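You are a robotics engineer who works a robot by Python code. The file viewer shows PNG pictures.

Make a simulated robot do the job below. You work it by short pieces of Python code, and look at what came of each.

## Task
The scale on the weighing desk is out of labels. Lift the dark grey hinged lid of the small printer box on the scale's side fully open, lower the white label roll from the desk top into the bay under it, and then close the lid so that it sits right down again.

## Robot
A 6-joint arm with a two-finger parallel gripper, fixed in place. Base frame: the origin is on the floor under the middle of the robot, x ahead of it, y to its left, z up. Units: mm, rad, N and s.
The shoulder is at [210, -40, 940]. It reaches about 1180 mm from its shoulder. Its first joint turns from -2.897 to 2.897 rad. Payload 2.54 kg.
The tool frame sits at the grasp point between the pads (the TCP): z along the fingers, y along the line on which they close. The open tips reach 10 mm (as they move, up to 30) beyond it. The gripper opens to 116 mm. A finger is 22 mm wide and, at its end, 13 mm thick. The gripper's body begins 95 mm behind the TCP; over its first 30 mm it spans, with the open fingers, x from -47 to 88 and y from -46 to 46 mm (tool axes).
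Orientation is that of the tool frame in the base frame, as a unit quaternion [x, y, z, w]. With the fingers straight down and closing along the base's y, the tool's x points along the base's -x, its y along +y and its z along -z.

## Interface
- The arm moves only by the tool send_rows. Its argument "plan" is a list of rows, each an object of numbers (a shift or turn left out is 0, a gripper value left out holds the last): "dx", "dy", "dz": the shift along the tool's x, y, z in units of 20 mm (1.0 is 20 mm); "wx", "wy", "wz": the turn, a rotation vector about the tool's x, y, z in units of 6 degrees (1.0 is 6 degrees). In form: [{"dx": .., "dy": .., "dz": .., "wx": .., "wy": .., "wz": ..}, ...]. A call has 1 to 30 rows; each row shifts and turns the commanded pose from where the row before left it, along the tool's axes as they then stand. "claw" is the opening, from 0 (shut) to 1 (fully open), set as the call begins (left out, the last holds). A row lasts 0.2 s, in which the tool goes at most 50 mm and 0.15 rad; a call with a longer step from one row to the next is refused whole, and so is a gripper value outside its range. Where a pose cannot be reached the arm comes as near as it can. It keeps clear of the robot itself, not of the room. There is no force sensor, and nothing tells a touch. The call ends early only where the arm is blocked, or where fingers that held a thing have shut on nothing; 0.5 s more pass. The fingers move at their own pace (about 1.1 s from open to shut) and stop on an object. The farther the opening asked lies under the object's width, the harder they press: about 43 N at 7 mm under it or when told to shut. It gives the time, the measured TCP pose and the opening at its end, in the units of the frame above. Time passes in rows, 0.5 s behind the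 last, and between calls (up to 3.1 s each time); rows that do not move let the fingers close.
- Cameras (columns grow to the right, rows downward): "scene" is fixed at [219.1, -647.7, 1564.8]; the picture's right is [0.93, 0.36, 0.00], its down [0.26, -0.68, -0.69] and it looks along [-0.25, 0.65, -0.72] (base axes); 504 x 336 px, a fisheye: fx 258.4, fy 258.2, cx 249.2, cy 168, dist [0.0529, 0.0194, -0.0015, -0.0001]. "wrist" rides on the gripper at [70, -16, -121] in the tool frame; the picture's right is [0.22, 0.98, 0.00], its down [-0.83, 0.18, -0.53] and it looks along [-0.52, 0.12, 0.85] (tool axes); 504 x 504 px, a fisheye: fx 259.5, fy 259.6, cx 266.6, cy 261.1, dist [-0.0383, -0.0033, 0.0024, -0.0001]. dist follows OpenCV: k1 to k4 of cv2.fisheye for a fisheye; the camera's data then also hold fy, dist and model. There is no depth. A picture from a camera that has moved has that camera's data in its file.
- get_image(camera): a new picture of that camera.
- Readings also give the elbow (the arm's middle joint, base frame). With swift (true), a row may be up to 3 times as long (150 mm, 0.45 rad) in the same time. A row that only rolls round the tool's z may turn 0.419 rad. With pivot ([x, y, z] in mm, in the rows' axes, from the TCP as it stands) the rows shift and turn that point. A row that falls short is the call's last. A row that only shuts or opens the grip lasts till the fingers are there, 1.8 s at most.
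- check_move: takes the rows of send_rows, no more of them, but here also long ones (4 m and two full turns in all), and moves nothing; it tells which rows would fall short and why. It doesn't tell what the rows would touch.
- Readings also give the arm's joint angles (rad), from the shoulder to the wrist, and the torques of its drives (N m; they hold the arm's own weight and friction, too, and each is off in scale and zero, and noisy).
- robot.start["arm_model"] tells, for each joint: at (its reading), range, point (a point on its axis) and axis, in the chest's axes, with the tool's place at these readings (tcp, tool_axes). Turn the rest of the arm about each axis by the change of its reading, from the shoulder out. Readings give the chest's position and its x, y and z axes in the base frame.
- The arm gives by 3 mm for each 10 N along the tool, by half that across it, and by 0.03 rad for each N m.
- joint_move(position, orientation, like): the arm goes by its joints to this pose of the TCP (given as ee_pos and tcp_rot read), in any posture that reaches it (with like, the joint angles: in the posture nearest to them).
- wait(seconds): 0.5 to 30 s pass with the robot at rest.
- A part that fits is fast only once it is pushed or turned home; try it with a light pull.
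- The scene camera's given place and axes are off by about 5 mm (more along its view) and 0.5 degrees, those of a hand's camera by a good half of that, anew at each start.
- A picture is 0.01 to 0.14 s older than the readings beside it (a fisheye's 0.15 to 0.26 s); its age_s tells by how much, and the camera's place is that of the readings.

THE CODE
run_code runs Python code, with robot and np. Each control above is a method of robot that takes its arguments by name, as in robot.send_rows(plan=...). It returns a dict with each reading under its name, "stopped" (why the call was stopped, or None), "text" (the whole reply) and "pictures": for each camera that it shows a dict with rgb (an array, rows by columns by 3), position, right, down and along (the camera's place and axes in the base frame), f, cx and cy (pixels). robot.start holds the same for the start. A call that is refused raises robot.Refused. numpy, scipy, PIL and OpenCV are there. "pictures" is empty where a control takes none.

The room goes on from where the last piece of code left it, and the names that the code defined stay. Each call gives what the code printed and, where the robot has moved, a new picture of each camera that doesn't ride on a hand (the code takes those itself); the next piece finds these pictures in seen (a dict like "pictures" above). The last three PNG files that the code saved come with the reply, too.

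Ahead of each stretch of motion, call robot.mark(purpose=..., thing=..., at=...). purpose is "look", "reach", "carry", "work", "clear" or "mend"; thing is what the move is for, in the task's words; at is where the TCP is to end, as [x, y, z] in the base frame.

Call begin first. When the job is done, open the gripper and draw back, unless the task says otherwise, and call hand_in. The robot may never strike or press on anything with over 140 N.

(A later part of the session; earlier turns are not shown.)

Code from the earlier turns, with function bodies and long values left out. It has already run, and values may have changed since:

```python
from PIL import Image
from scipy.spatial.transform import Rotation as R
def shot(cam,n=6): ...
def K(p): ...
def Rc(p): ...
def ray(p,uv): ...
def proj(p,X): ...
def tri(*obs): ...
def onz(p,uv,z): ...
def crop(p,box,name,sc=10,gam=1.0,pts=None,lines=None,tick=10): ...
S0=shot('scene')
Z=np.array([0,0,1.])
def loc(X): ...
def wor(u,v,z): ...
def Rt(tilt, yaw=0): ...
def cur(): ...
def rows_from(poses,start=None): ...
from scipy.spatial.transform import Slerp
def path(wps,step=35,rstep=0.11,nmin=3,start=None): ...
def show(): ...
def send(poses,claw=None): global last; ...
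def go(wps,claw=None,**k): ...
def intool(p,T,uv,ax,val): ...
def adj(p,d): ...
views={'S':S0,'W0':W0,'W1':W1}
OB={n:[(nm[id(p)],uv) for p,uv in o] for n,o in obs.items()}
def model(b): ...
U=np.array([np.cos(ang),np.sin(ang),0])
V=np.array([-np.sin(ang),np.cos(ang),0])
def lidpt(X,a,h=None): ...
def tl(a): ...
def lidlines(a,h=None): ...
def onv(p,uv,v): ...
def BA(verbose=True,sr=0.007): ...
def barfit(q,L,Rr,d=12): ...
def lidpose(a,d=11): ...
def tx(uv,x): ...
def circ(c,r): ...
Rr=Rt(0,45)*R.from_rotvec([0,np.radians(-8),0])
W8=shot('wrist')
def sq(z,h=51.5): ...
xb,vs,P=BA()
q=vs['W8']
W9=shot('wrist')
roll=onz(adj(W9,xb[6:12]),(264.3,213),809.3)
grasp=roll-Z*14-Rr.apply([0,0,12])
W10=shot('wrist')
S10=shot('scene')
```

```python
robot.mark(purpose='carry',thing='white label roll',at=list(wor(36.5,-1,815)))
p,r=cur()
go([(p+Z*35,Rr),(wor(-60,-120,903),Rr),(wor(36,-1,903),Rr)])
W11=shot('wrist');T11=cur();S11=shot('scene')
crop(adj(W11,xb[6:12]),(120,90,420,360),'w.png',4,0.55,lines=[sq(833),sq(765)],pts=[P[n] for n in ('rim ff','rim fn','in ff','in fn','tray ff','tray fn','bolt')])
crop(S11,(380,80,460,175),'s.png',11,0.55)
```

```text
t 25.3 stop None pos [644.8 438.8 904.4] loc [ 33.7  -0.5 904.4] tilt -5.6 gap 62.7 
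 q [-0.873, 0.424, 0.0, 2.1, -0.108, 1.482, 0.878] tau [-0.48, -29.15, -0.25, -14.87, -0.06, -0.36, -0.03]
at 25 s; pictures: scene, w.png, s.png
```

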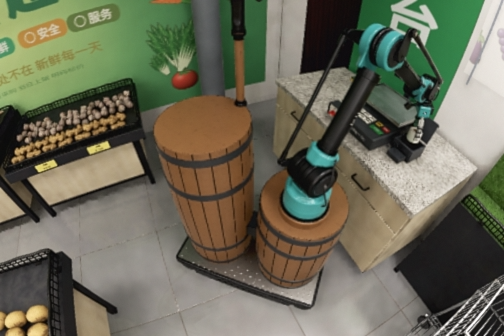

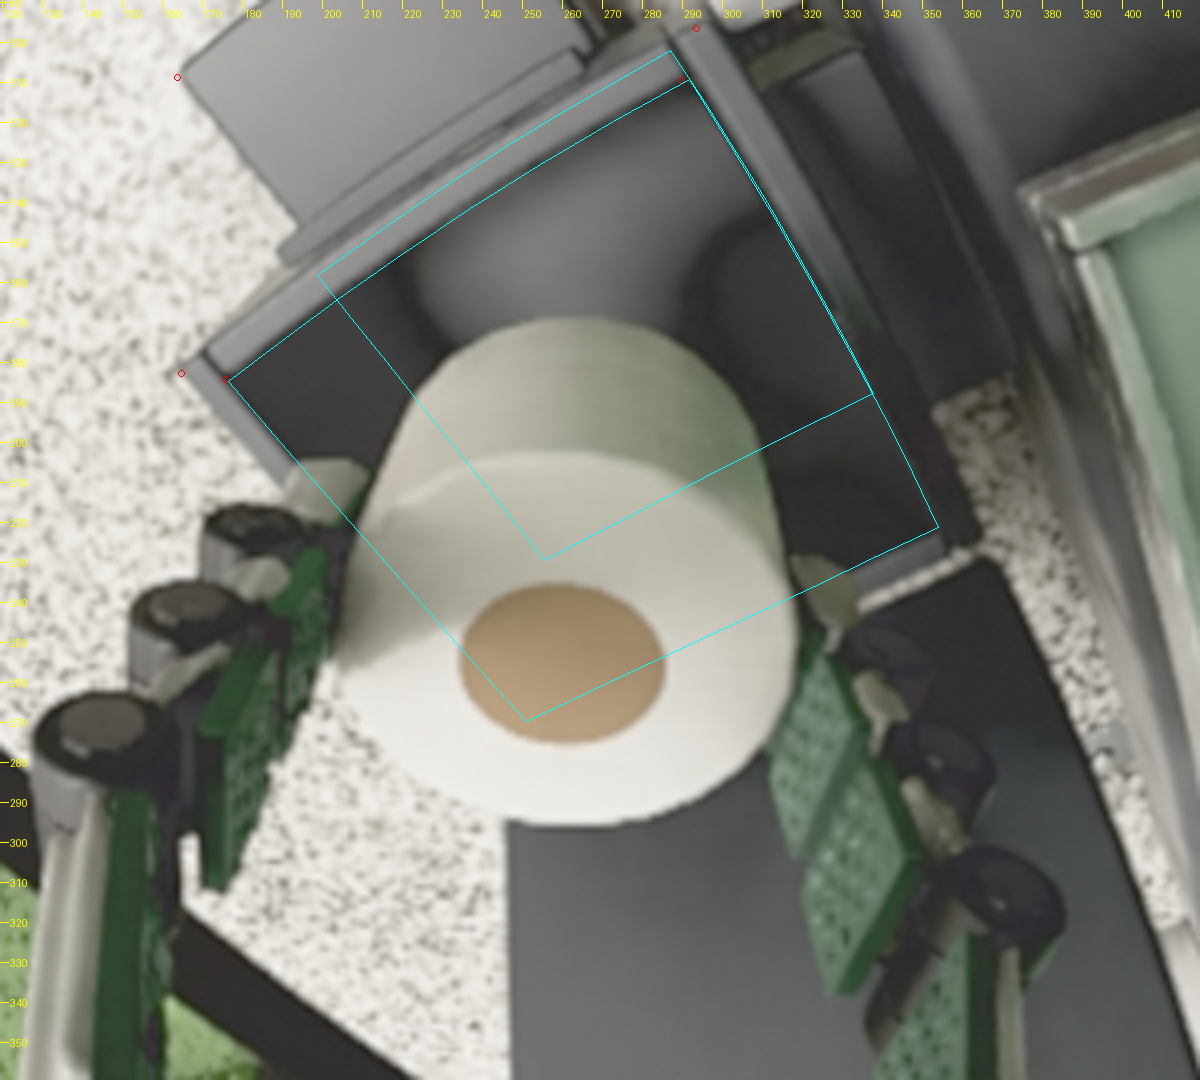

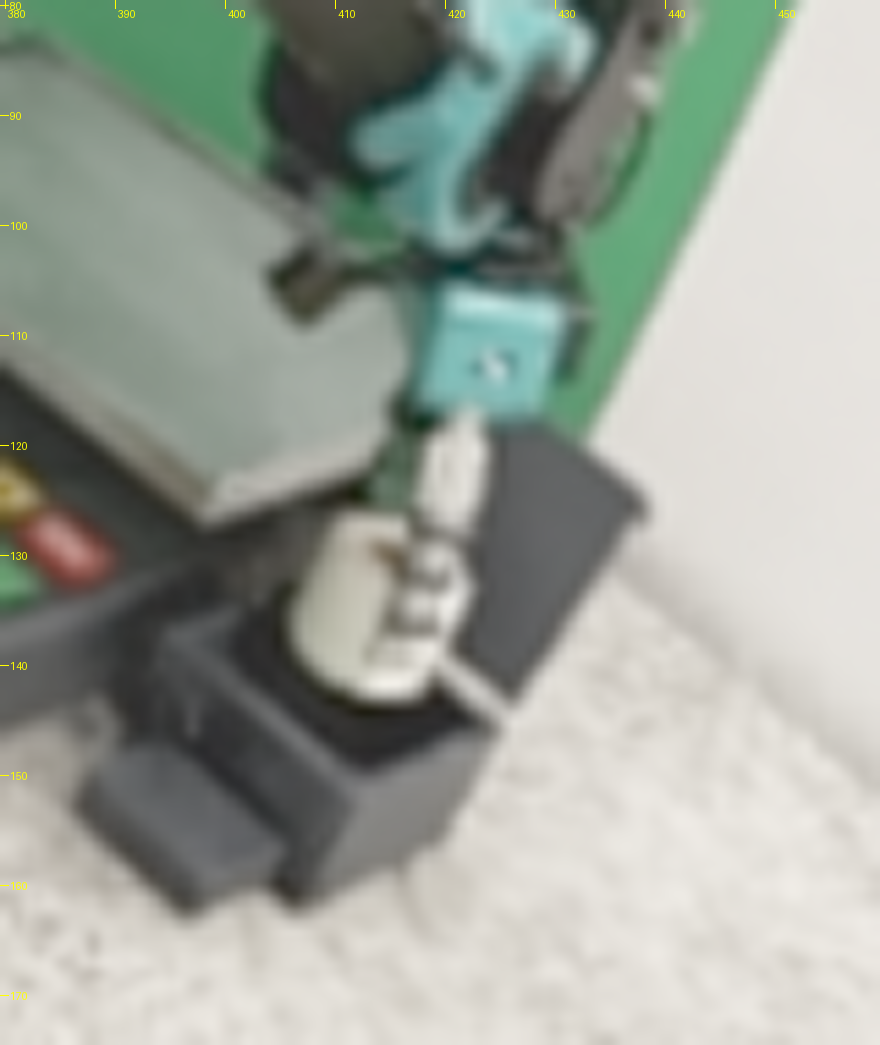

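```python
robot.mark(purpose='carry',thing='white label roll',at=list(wor(37,-0.7,816)))
send([(wor(u,-0.7,z),Rr) for u,z in ((35.5,895),(37,877),(37,857),(37,840),(37,828),(37,820),(37,816))])
W12=shot('wrist');T12=cur();S12=shot('scene')
crop(adj(W12,xb[6:12]),(100,80,420,360),'w.png',4,0.55,lines=[sq(833)],pts=[P[n] for n in ('rim ff','rim fn','in ff','in fn','tray ff','tray fn','bolt')])
crop(S12,(380,80,460,175),'s.png',11,0.55)
```

```text
t 27.0 stop None pos [646.7 441.2 817.3] loc [ 36.7  -0.2 817.3] tilt -5.6 gap 62.7 
 q [-0.874, 0.545, 0.0, 2.293, -0.106, 1.48, 0.871] tau [1.01, -30.88, -1.16, -9.69, 0.24, 0.65, -0.05]
at 27 s; pictures: scene, w.png, s.png
```

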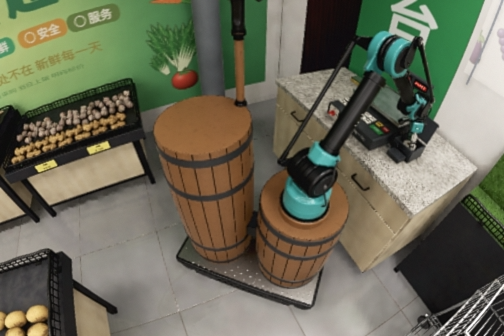

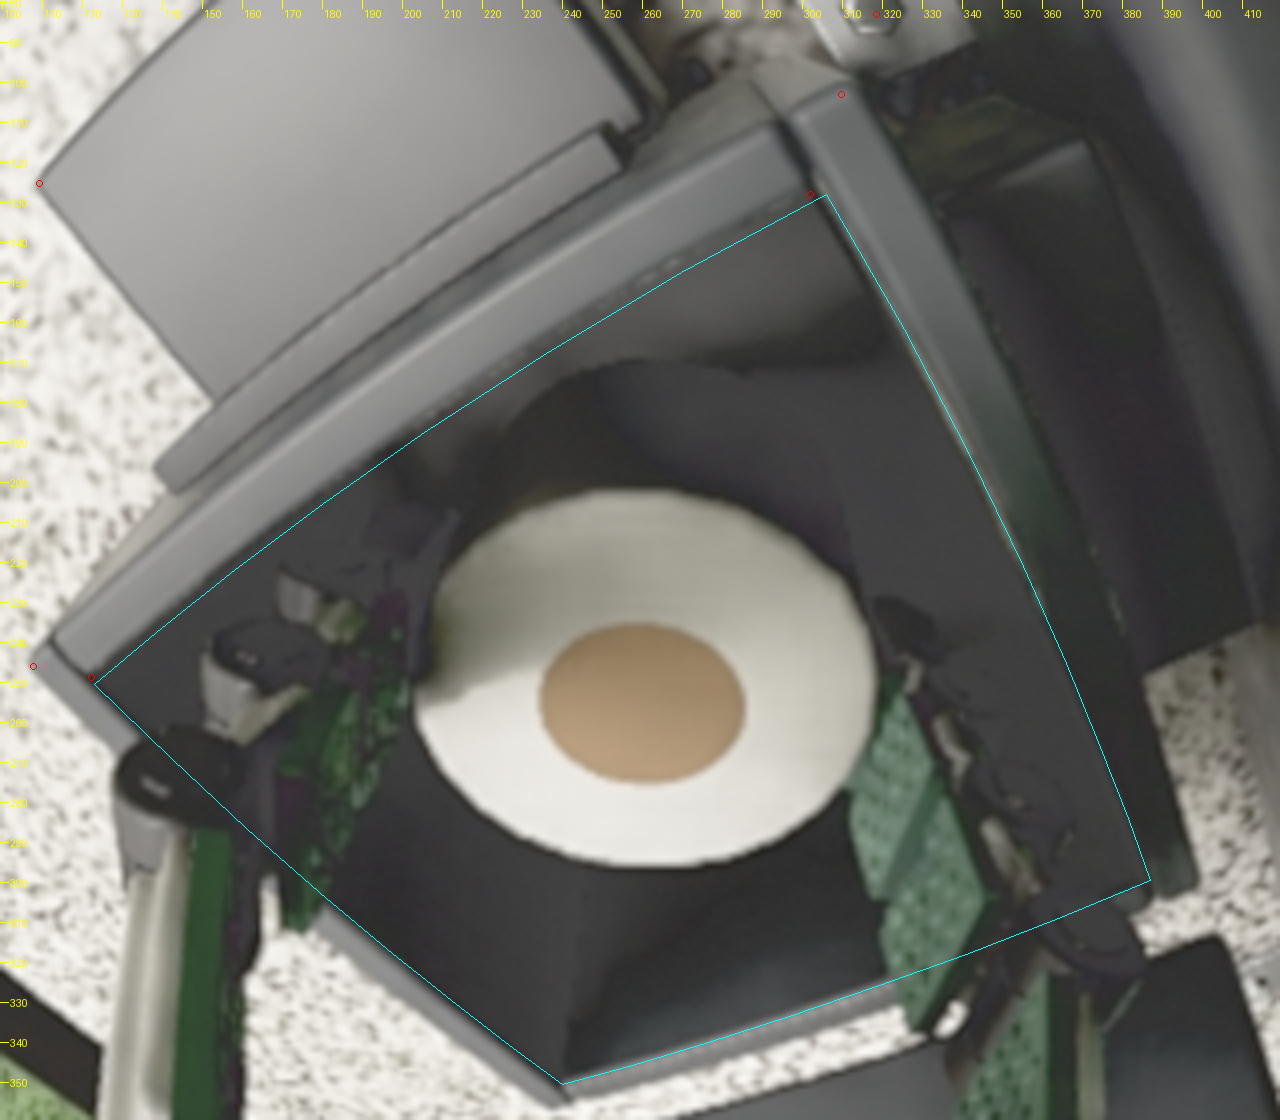

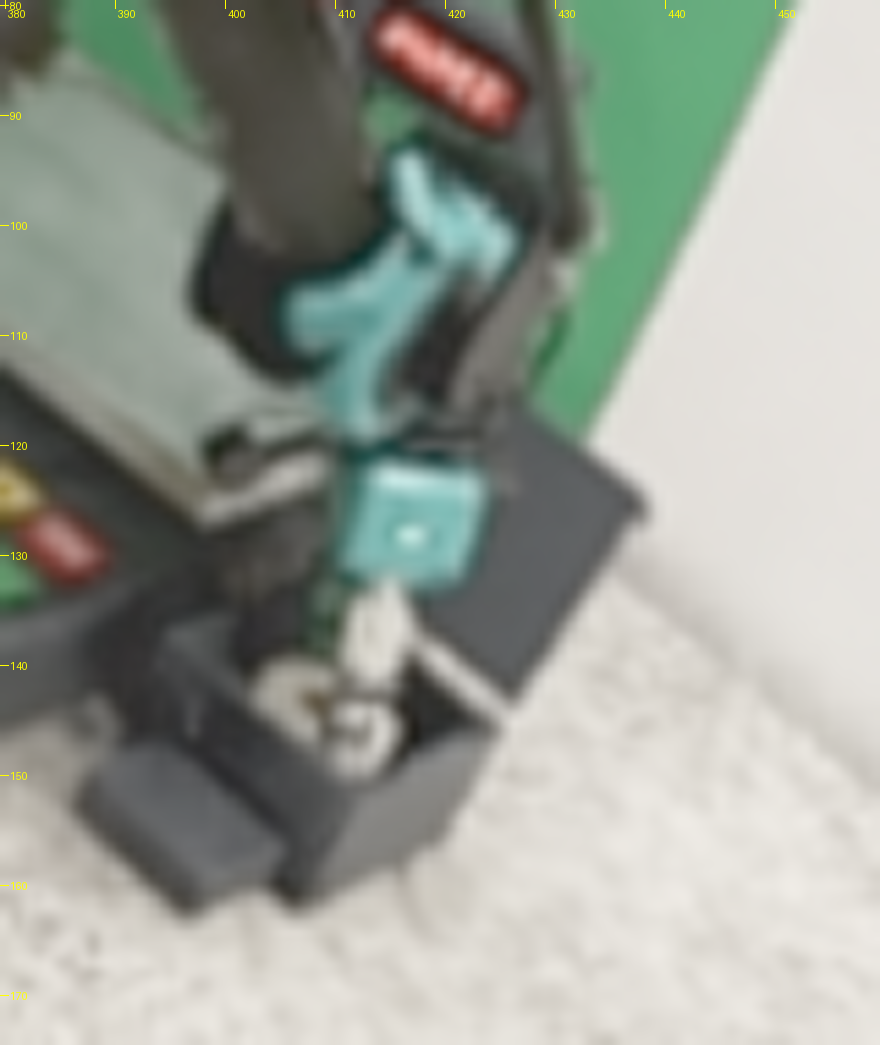

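```python
robot.mark(purpose='clear',thing='white label roll',at=list(wor(37,-0.7,960)))
last=robot.send_rows(plan=[{'dx':0}],claw=69/116); show()
W13=shot('wrist');T13=cur()
crop(adj(W13,xb[6:12]),(100,80,420,360),'w.png',4,0.55,lines=[sq(833)],pts=[P[n] for n in ('rim ff','rim fn','in ff','in fn','tray ff','tray fn','bolt')])
```

```text
t 28.2 stop None pos [647.1 439.8 813.4] loc [ 36.   -1.5 813.4] tilt -5.6 gap 68.8 
 q [-0.873, 0.548, 0.0, 2.3, -0.106, 1.48, 0.871] tau [-0.01, -30.07, -0.04, -13.03, 0.08, -0.21, -0.06]
at 28 s; pictures: scene, w.png
```

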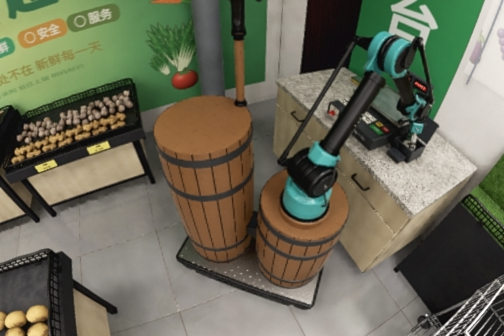

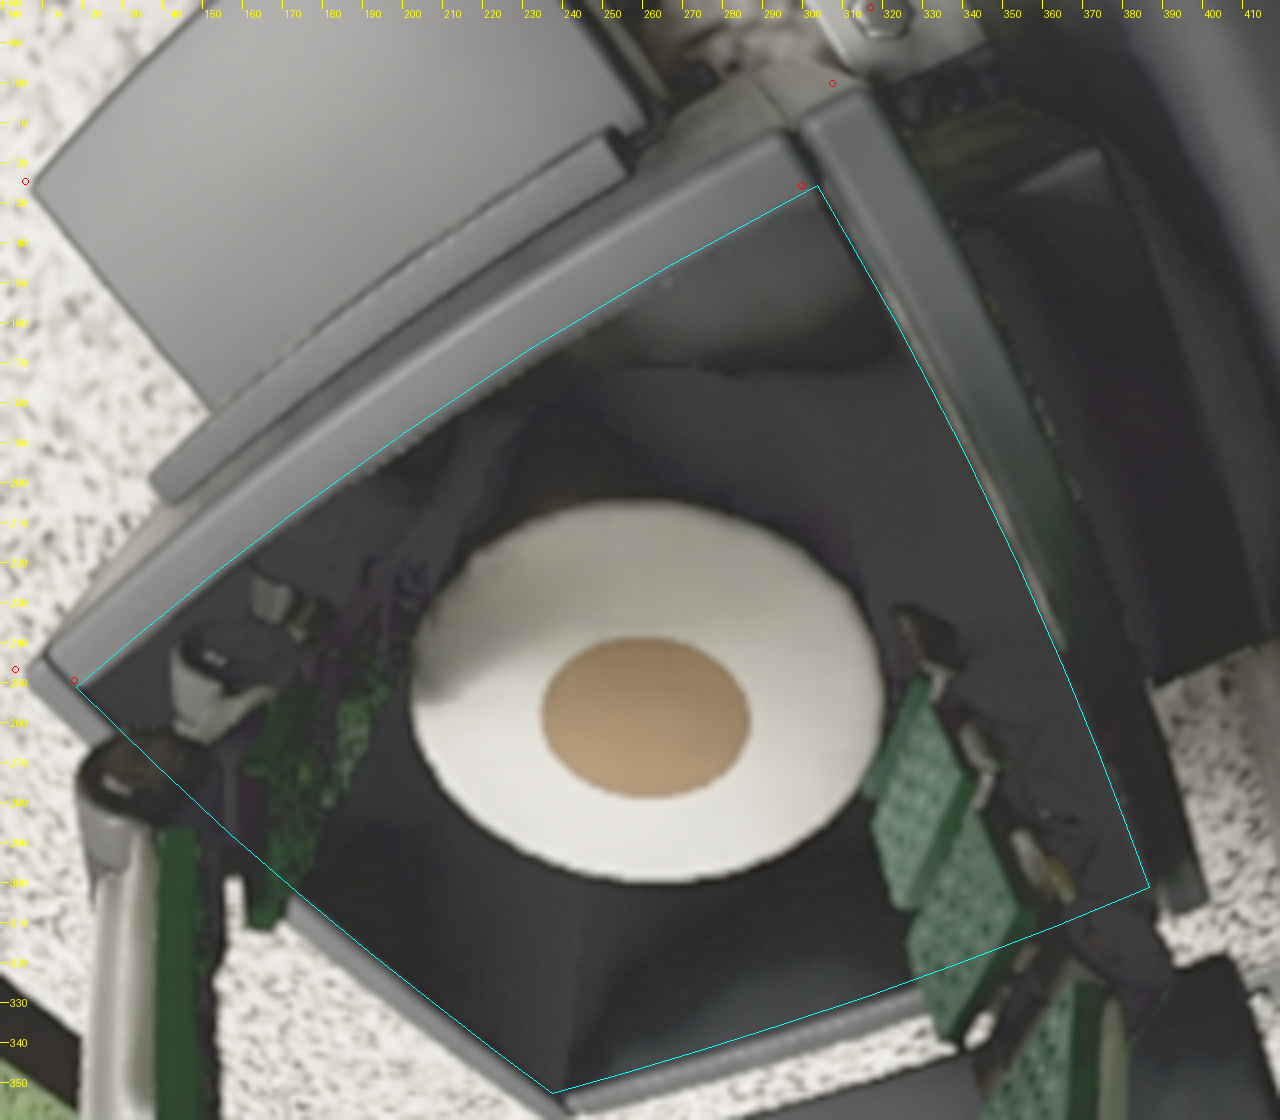

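```python
robot.mark(purpose='clear',thing='white label roll',at=list(wor(36.5,-1,880)))
go([(wor(36.5,-1,880),Rr)])
baro=wor(145,0,932); ro=Rt(22)
robot.mark(purpose='reach',thing='printer lid handle',at=list(baro-ro.apply([0,0,15])))
sl=Slerp([0,1],R.concatenate([Rr,Rt(19)]))
pl=path([(wor(42,0,965),sl(0.15)),(wor(100,0,1014),sl(0.65)),(wor(166,0,1004),Rt(19)),(baro-ro.apply([0,0,52]),Rt(21))])
print(len(pl),robot.check_move(plan=rows_from(pl))['text'])
for p,r in pl: print(loc(p),loc(p+r.apply([0,-24,30])),loc(p+r.apply([0,24,30])))
```

```text
t 29.4 stop None pos [645.  440.2 881.4] loc [ 34.8   0.3 881.4] tilt -6.0 gap 68.8 
 q [-0.873, 0.45, 0.0, 2.152, -0.103, 1.473, 0.881] tau [-0.38, -29.15, -0.78, -13.85, 0.1, -0.38, -0.03]
12 every row is in reach
[ 35.    0.3 895.6] [ 20.5 -19.2 865.8] [ 55.1  14.1 865.9]
[ 36.3   0.2 922.6] [ 20.7 -18.8 893.1] [ 56.4  13.3 892.5]
[ 40.1   0.1 955.4] [ 22.8 -18.3 926.4] [ 59.9  12.1 924.8]
[ 45.9  -0.1 975.6] [ 26.2 -17.  947.2] [ 65.5  10.5 944.3]
[ 57.5  -0.1 992.4] [ 35.  -14.9 965.1] [ 76.6   8.5 960.2]
[  73.4   -0.1 1005.6] [ 48.3 -12.5 979.3] [ 91.8   6.7 972.5]
[  91.4   -0.  1013.1] [ 64.   -9.9 987.9] [108.8   5.  979.2]
[ 112.2    0.  1013.7] [ 82.9  -7.1 989.9] [128.5   3.3 979.1]
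[ 142.6    0.  1011.3] [111.7  -4.1 988.9] [157.5   1.8 976. ]
[ 164.3    0.  1006.2] [132.2  -1.  985.2] [177.8   0.4 970.2]
[165.8  -0.  994.5] [133.   -0.  974.5] [178.1  -0.  958.1]
[164.5  -0.  980.2] [131.3  -0.  960.8] [176.1  -0.  943.6]
at 29 s; pictures: scene
```

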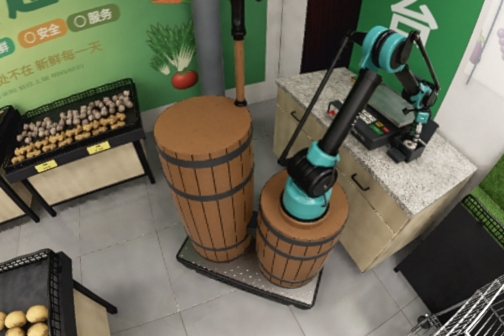

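```python
send(pl,claw=22)
W14=shot('wrist');T14=cur();S14=shot('scene')
q=adj(W14,xb[6:12])
crop(q,(100,70,380,330),'w.png',4,0.6,lines=[[baro-40*V,baro+40*V]],pts=[P[n] for n in ('rim ff','rim fn','tray ff','tray fn')])
crop(S14,(380,80,460,175),'s.png',11,0.55)
print(T14[1].inv().apply(baro-T14[0]))
```

```text
t 32.1 stop None pos [738.  532.6 979.5] loc [165.9  -0.2 979.5] tilt 21.2 gap 22.0 
 q [-0.824, 0.991, 0.0, 1.506, 0.01, 1.937, 1.611] tau [0.25, -43.13, -0.79, -15.91, 0.19, 0.56, -0.15]
[ 0.43255916 -2.30379367 51.84033316]
at 32 s; pictures: scene, w.png, s.png
```

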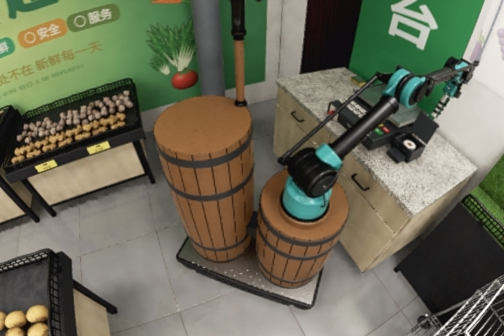

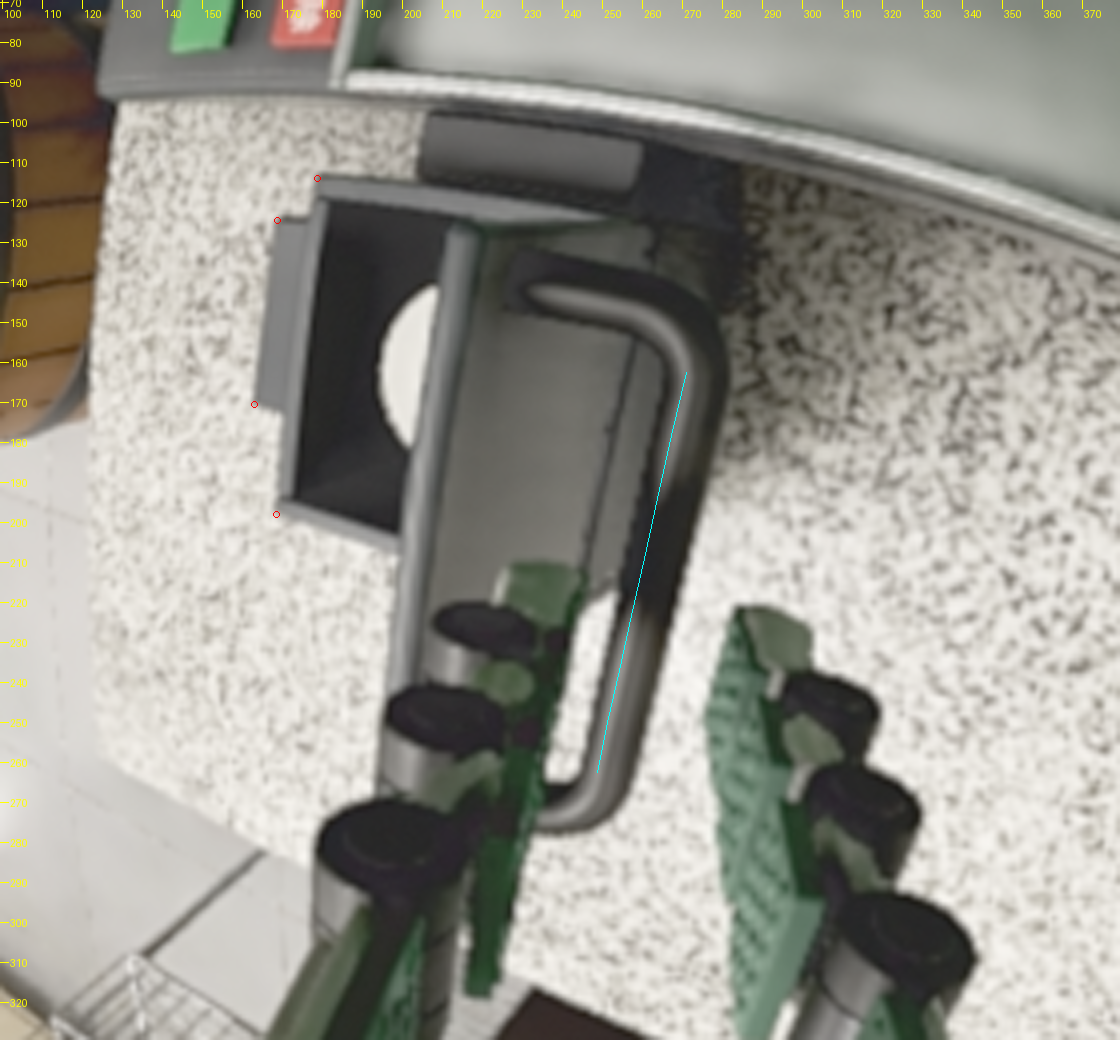

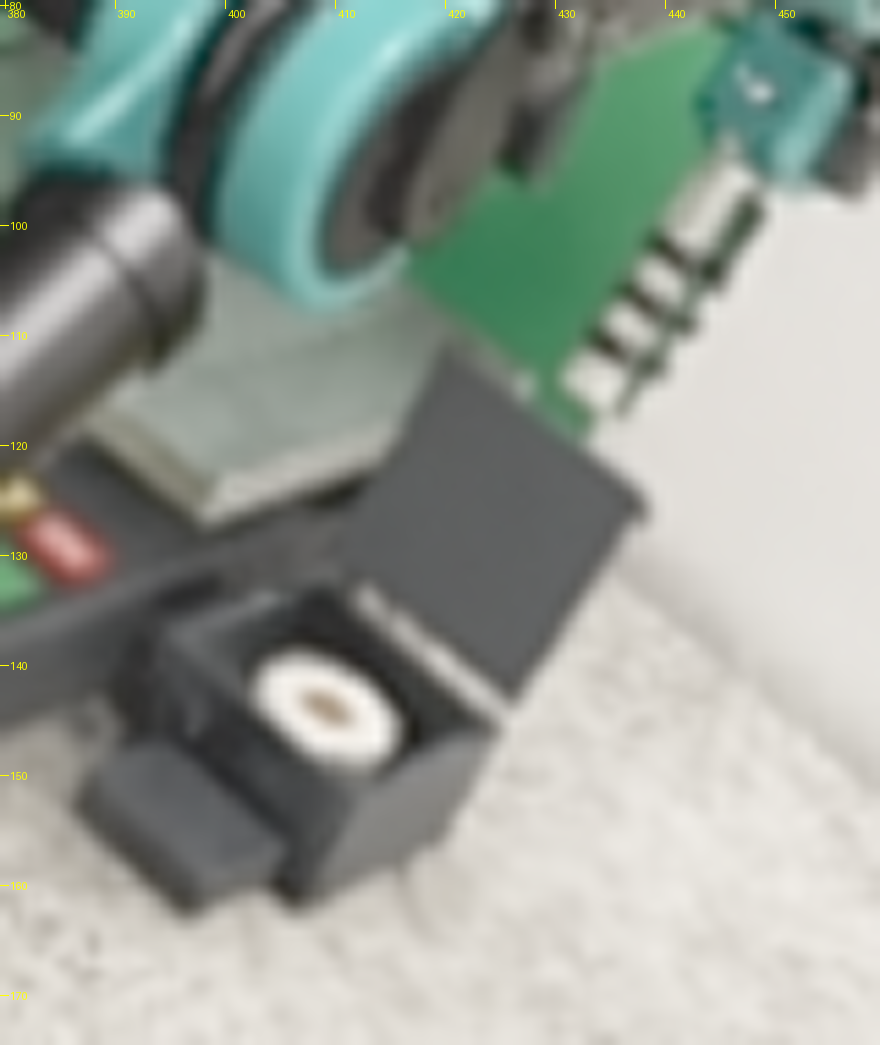

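```python
p,r=cur(); g=p+r.apply([0,-0.7,36.5])
robot.mark(purpose='reach',thing='printer lid handle',at=list(g))
go([(g,r)])
last=robot.send_rows(plan=[{'dx':0}],claw=7/116); show()
W15=shot('wrist');T15=cur()
q=adj(W15,xb[6:12])
crop(q,(100,70,380,330),'w.png',4,0.6,lines=[[baro-40*V,baro+40*V]],pts=[P[n] for n in ('rim ff','rim fn','tray ff','tray fn')])
print(T15[1].inv().apply(baro-T15[0]))
```

```text
t 33.3 stop None pos [729.1 523.9 946.1] loc [153.5  -0.1 946.1] tilt 21.0 gap 22.0 
 q [-0.824, 0.939, 0.0, 1.639, 0.01, 1.937, 1.611] tau [-0.23, -42.84, -0.55, -15.5, 0.26, 0.56, -0.14]
t 34.5 stop None pos [728.1 522.5 946.9] loc [151.8  -0.3 946.9] tilt 21.5 gap 11.3 
 q [-0.822, 0.941, 0.0, 1.639, 0.01, 1.944, 1.616] tau [1.3, -41.12, -0.76, -15.08, 0.15, -1.22, -0.13]
[ 0.38369745 -0.83776822 16.3364525 ]
at 35 s; pictures: scene, w.png
```

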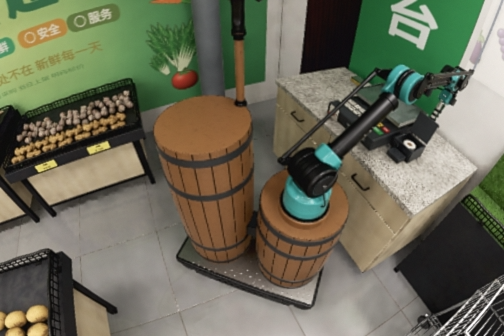

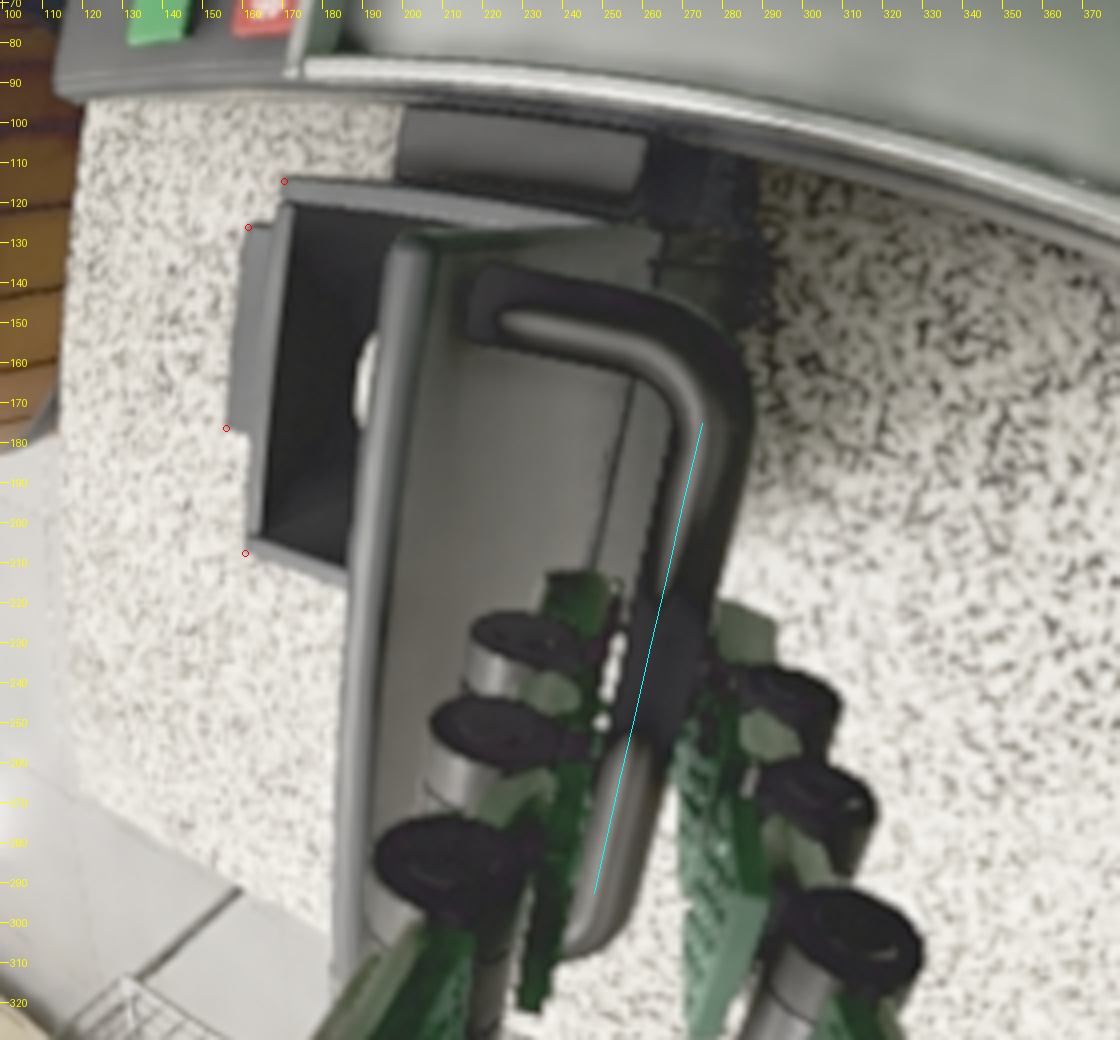

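```python
hc=np.array([96,842.]); pts=np.array([[-0.7,870.5],[60.3,936.5],[145.5,932.]])-hc
th=np.degrees(np.arctan2(pts[:,0],pts[:,1])); rad=np.linalg.norm(pts,axis=1); print(th,rad)
def cp(s):
    t=th[2]+s*(th[0]-1.2-th[2]); rr=np.interp(t,th,rad); r=Rt(21.3+s*(-10-21.3))
    return (wor(hc[0]+rr*np.sin(np.radians(t)),-0.3,hc[1]+rr*np.cos(np.radians(t)))-r.apply([0,0,16]),r)
v=np.array([3,6,9,9,9,9,9,9,9,9,8,6,4.5,3,1.5]); pl=[cp(s) for s in np.cumsum(v)/v.sum()]
print(loc(pl[-1][0]),robot.check_move(plan=rows_from(pl))['text'])
robot.mark(purpose='work',thing='printer lid',at=list(pl[-1][0]))
send(pl)
W16=shot('wrist');T16=cur();S16=shot('scene')
crop(adj(W16,xb[6:12]),(130,90,410,330),'w.png',4,0.6,lines=lidlines(0),pts=[P[n] for n in ('bolt','tray ff','tray fn')])
crop(adj(S16,xb[:6]),(375,100,445,175),'s.png',12,0.55)
```

```text
[-73.57838635 -20.69545073  28.81079374] [100.81240003 101.01851315 102.71440989]
[ -4.1  -0.3 884.2] every row is in reach
t 37.8 stop None pos [618.8 411.6 881.8] loc [ -4.   -1.4 881.8] tilt -10.5 gap 11.3 
 q [-0.838, 0.339, 0.0, 2.215, -0.003, 1.384, 1.621] tau [2.22, -23.82, -0.88, -13.27, -0.93, -0.11, -0.1]
at 38 s; pictures: scene, w.png, s.png
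```

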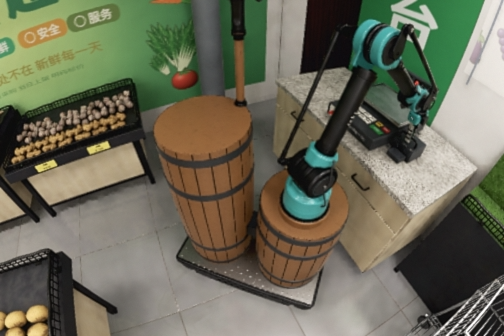

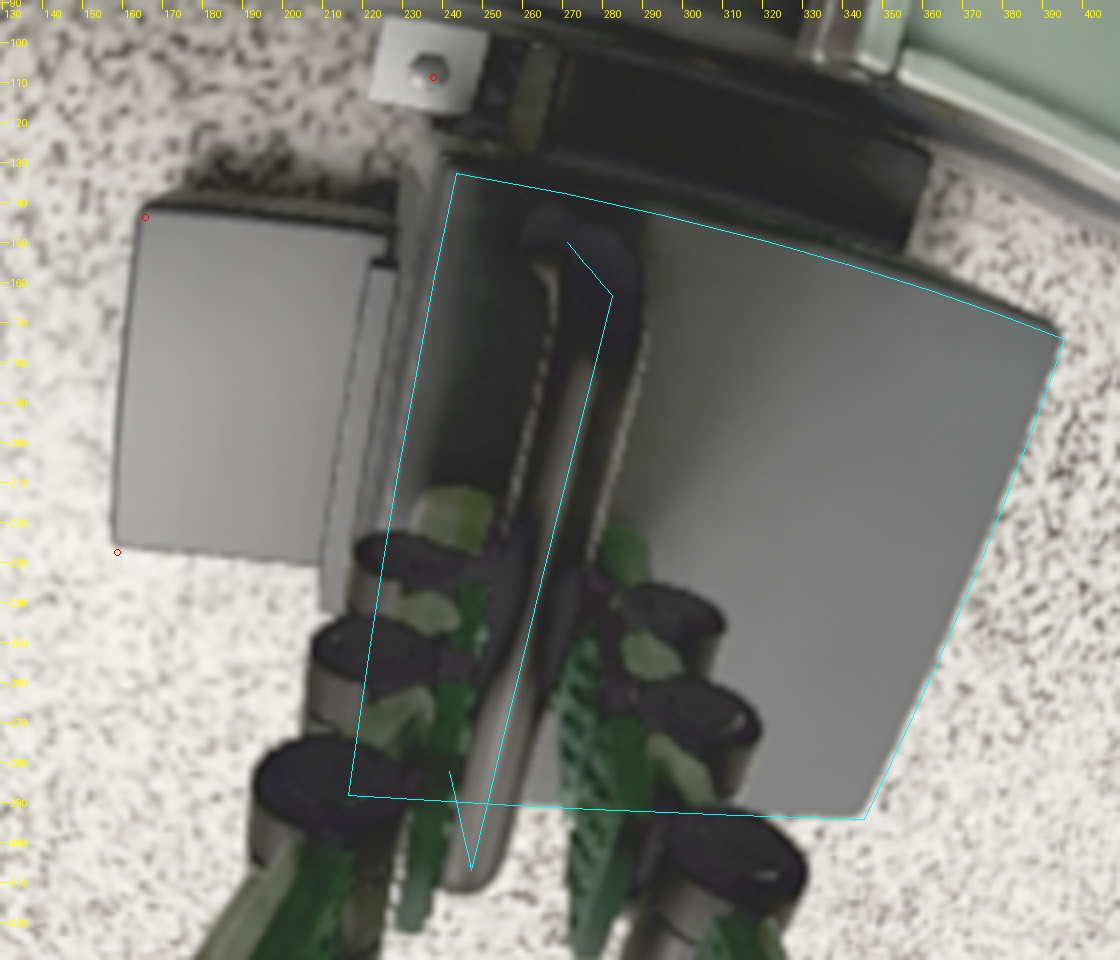

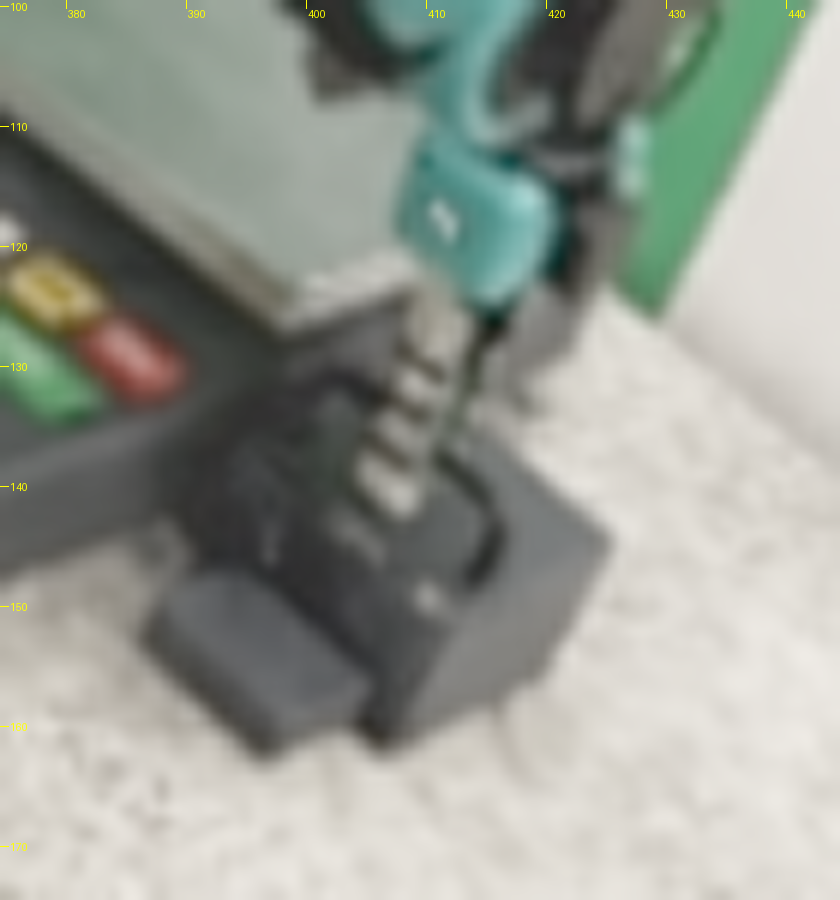

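```python
p,r=cur(); e=p-4*Z-1.2*U+0.5*V
robot.mark(purpose='work',thing='printer lid',at=list(e))
send([((p+e)/2,r),(e,r)])
W17=shot('wrist');T17=cur();S17=shot('scene')
crop(adj(W17,xb[6:12]),(130,90,410,330),'w.png',4,0.6,pts=[P[n] for n in ('bolt','tray ff','tray fn')])
crop(S17,(375,100,445,175),'s.png',12,0.55)
```

```text
t 38.3 stop None pos [618.7 411.6 881.7] loc [ -4.   -1.3 881.7] tilt -10.5 gap 11.3 
 q [-0.838, 0.339, 0.0, 2.215, -0.005, 1.382, 1.621] tau [-0.82, -25.86, -0.78, -7.99, 0.29, 1.7, -0.06]
at 38 s; pictures: scene, w.png, s.png
```

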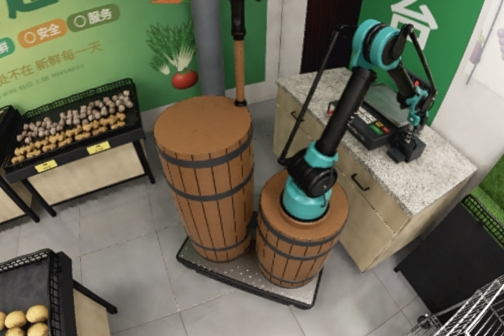

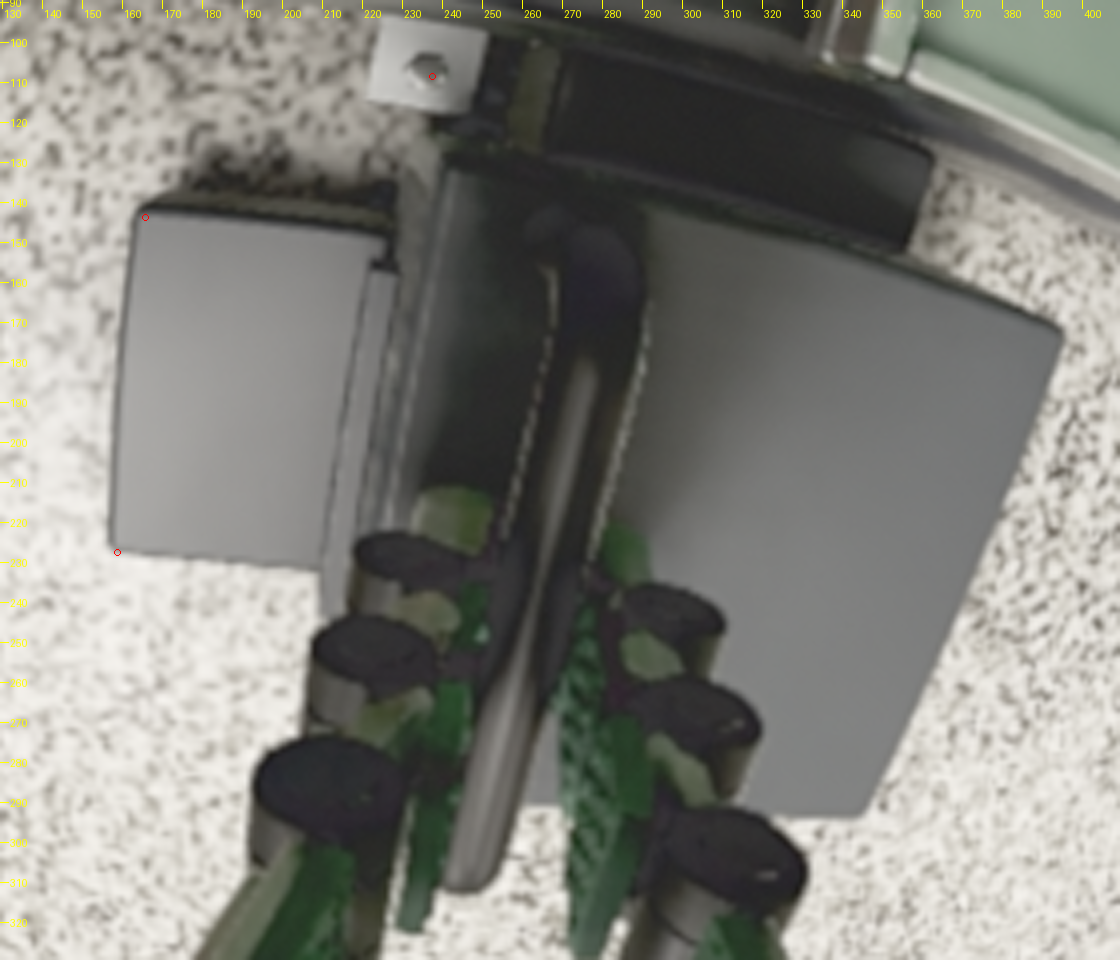

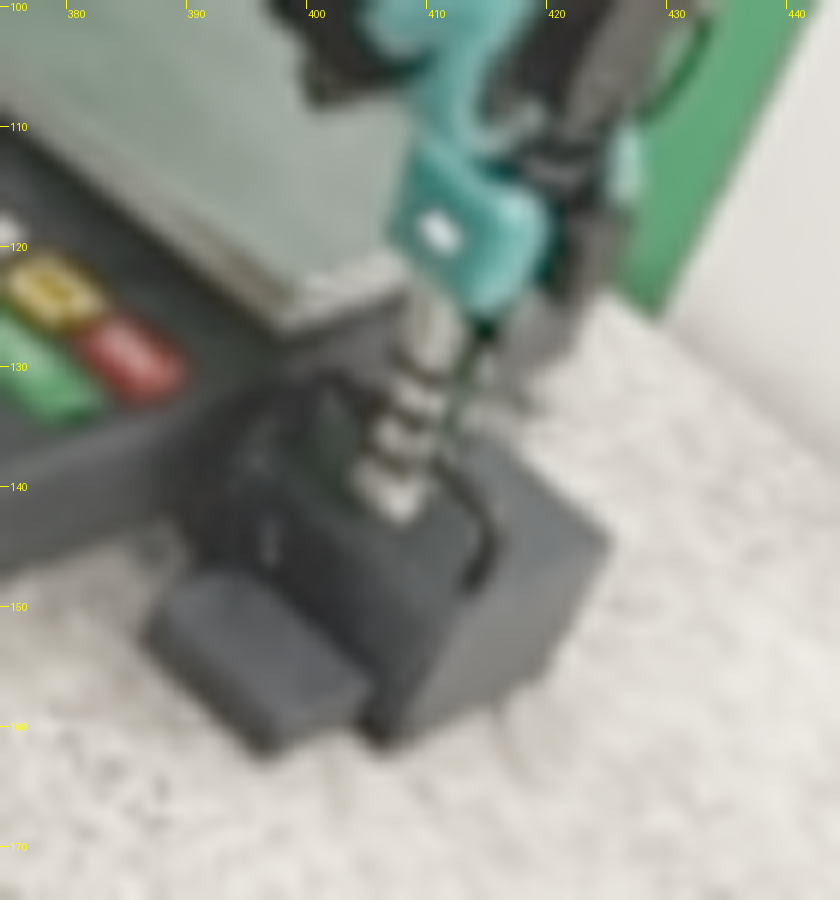

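```python
p,r=cur(); e=p-r.apply([0,0,160])
robot.mark(purpose='clear',thing='printer lid',at=list(e))
last=robot.send_rows(plan=[{'dx':0}],claw=32/116); show()
go([(e,r)],claw=116)
W18=shot('wrist');S18=shot('scene')
crop(adj(W18,xb[6:12]),(0,0,504,504),'w.png',2,0.7,tick=50,lines=lidlines(0))
crop(S18,(375,115,445,175),'a.png',9,0.55);crop(S0,(375,115,445,175),'b.png',9,0.55)
im=Image.fromarray(np.hstack([np.array(Image.open('b.png')),np.array(Image.open('a.png'))]))
import os; os.remove('a.png');os.remove('b.png'); im.save('cmp.png')
```

```text
t 39.3 stop None pos [619.1 412.4 877.8] loc [ -3.2  -1.  877.8] tilt -10.4 gap 32.1 
 q [-0.841, 0.346, 0.0, 2.225, -0.009, 1.389, 1.621] tau [0.64, -25.01, -0.54, -14.19, 0.31, -0.32, -0.11]
t 41.3 stop None pos [ 599.   388.7 1039.5] loc [ -34.1   -3.5 1039.5] tilt -10.3 gap 115.9 
 q [-0.836, 0.12, 0.0, 1.831, -0.003, 1.391, 1.616] tau [0.33, -20.52, -0.41, -15.45, 0.26, -0.54, -0.03]
at 41 s; pictures: scene, w.png, cmp.png
```

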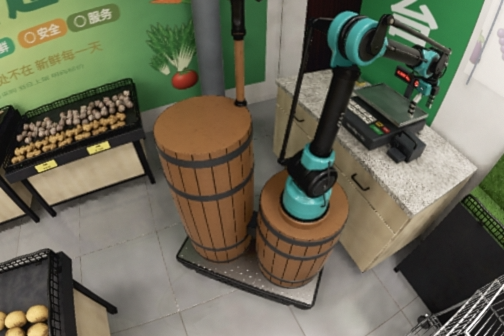

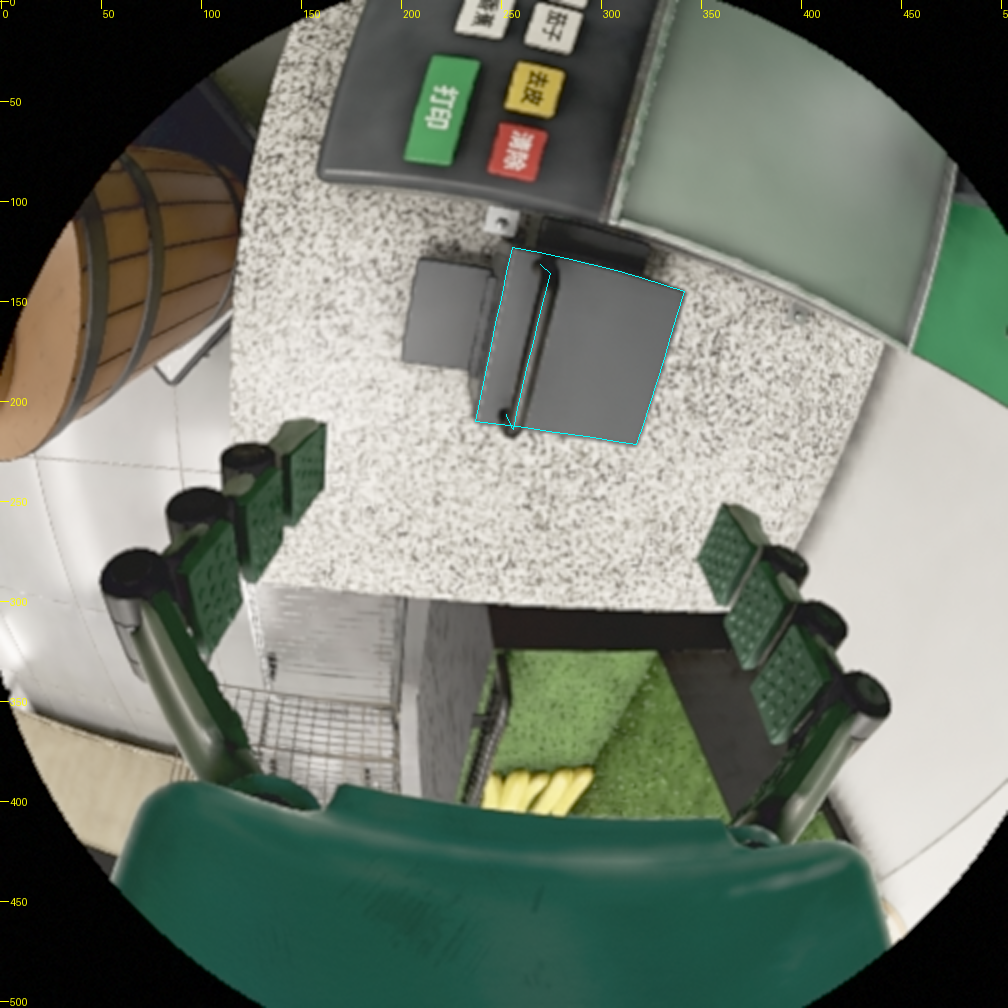

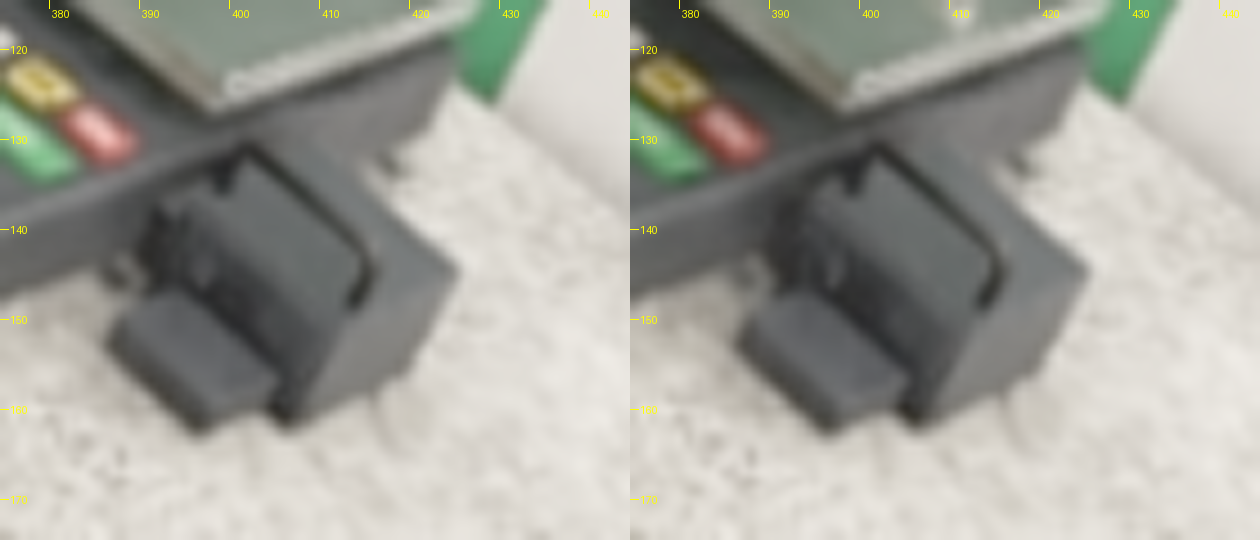

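Request:
hand_in()

```text
Handed in.
```

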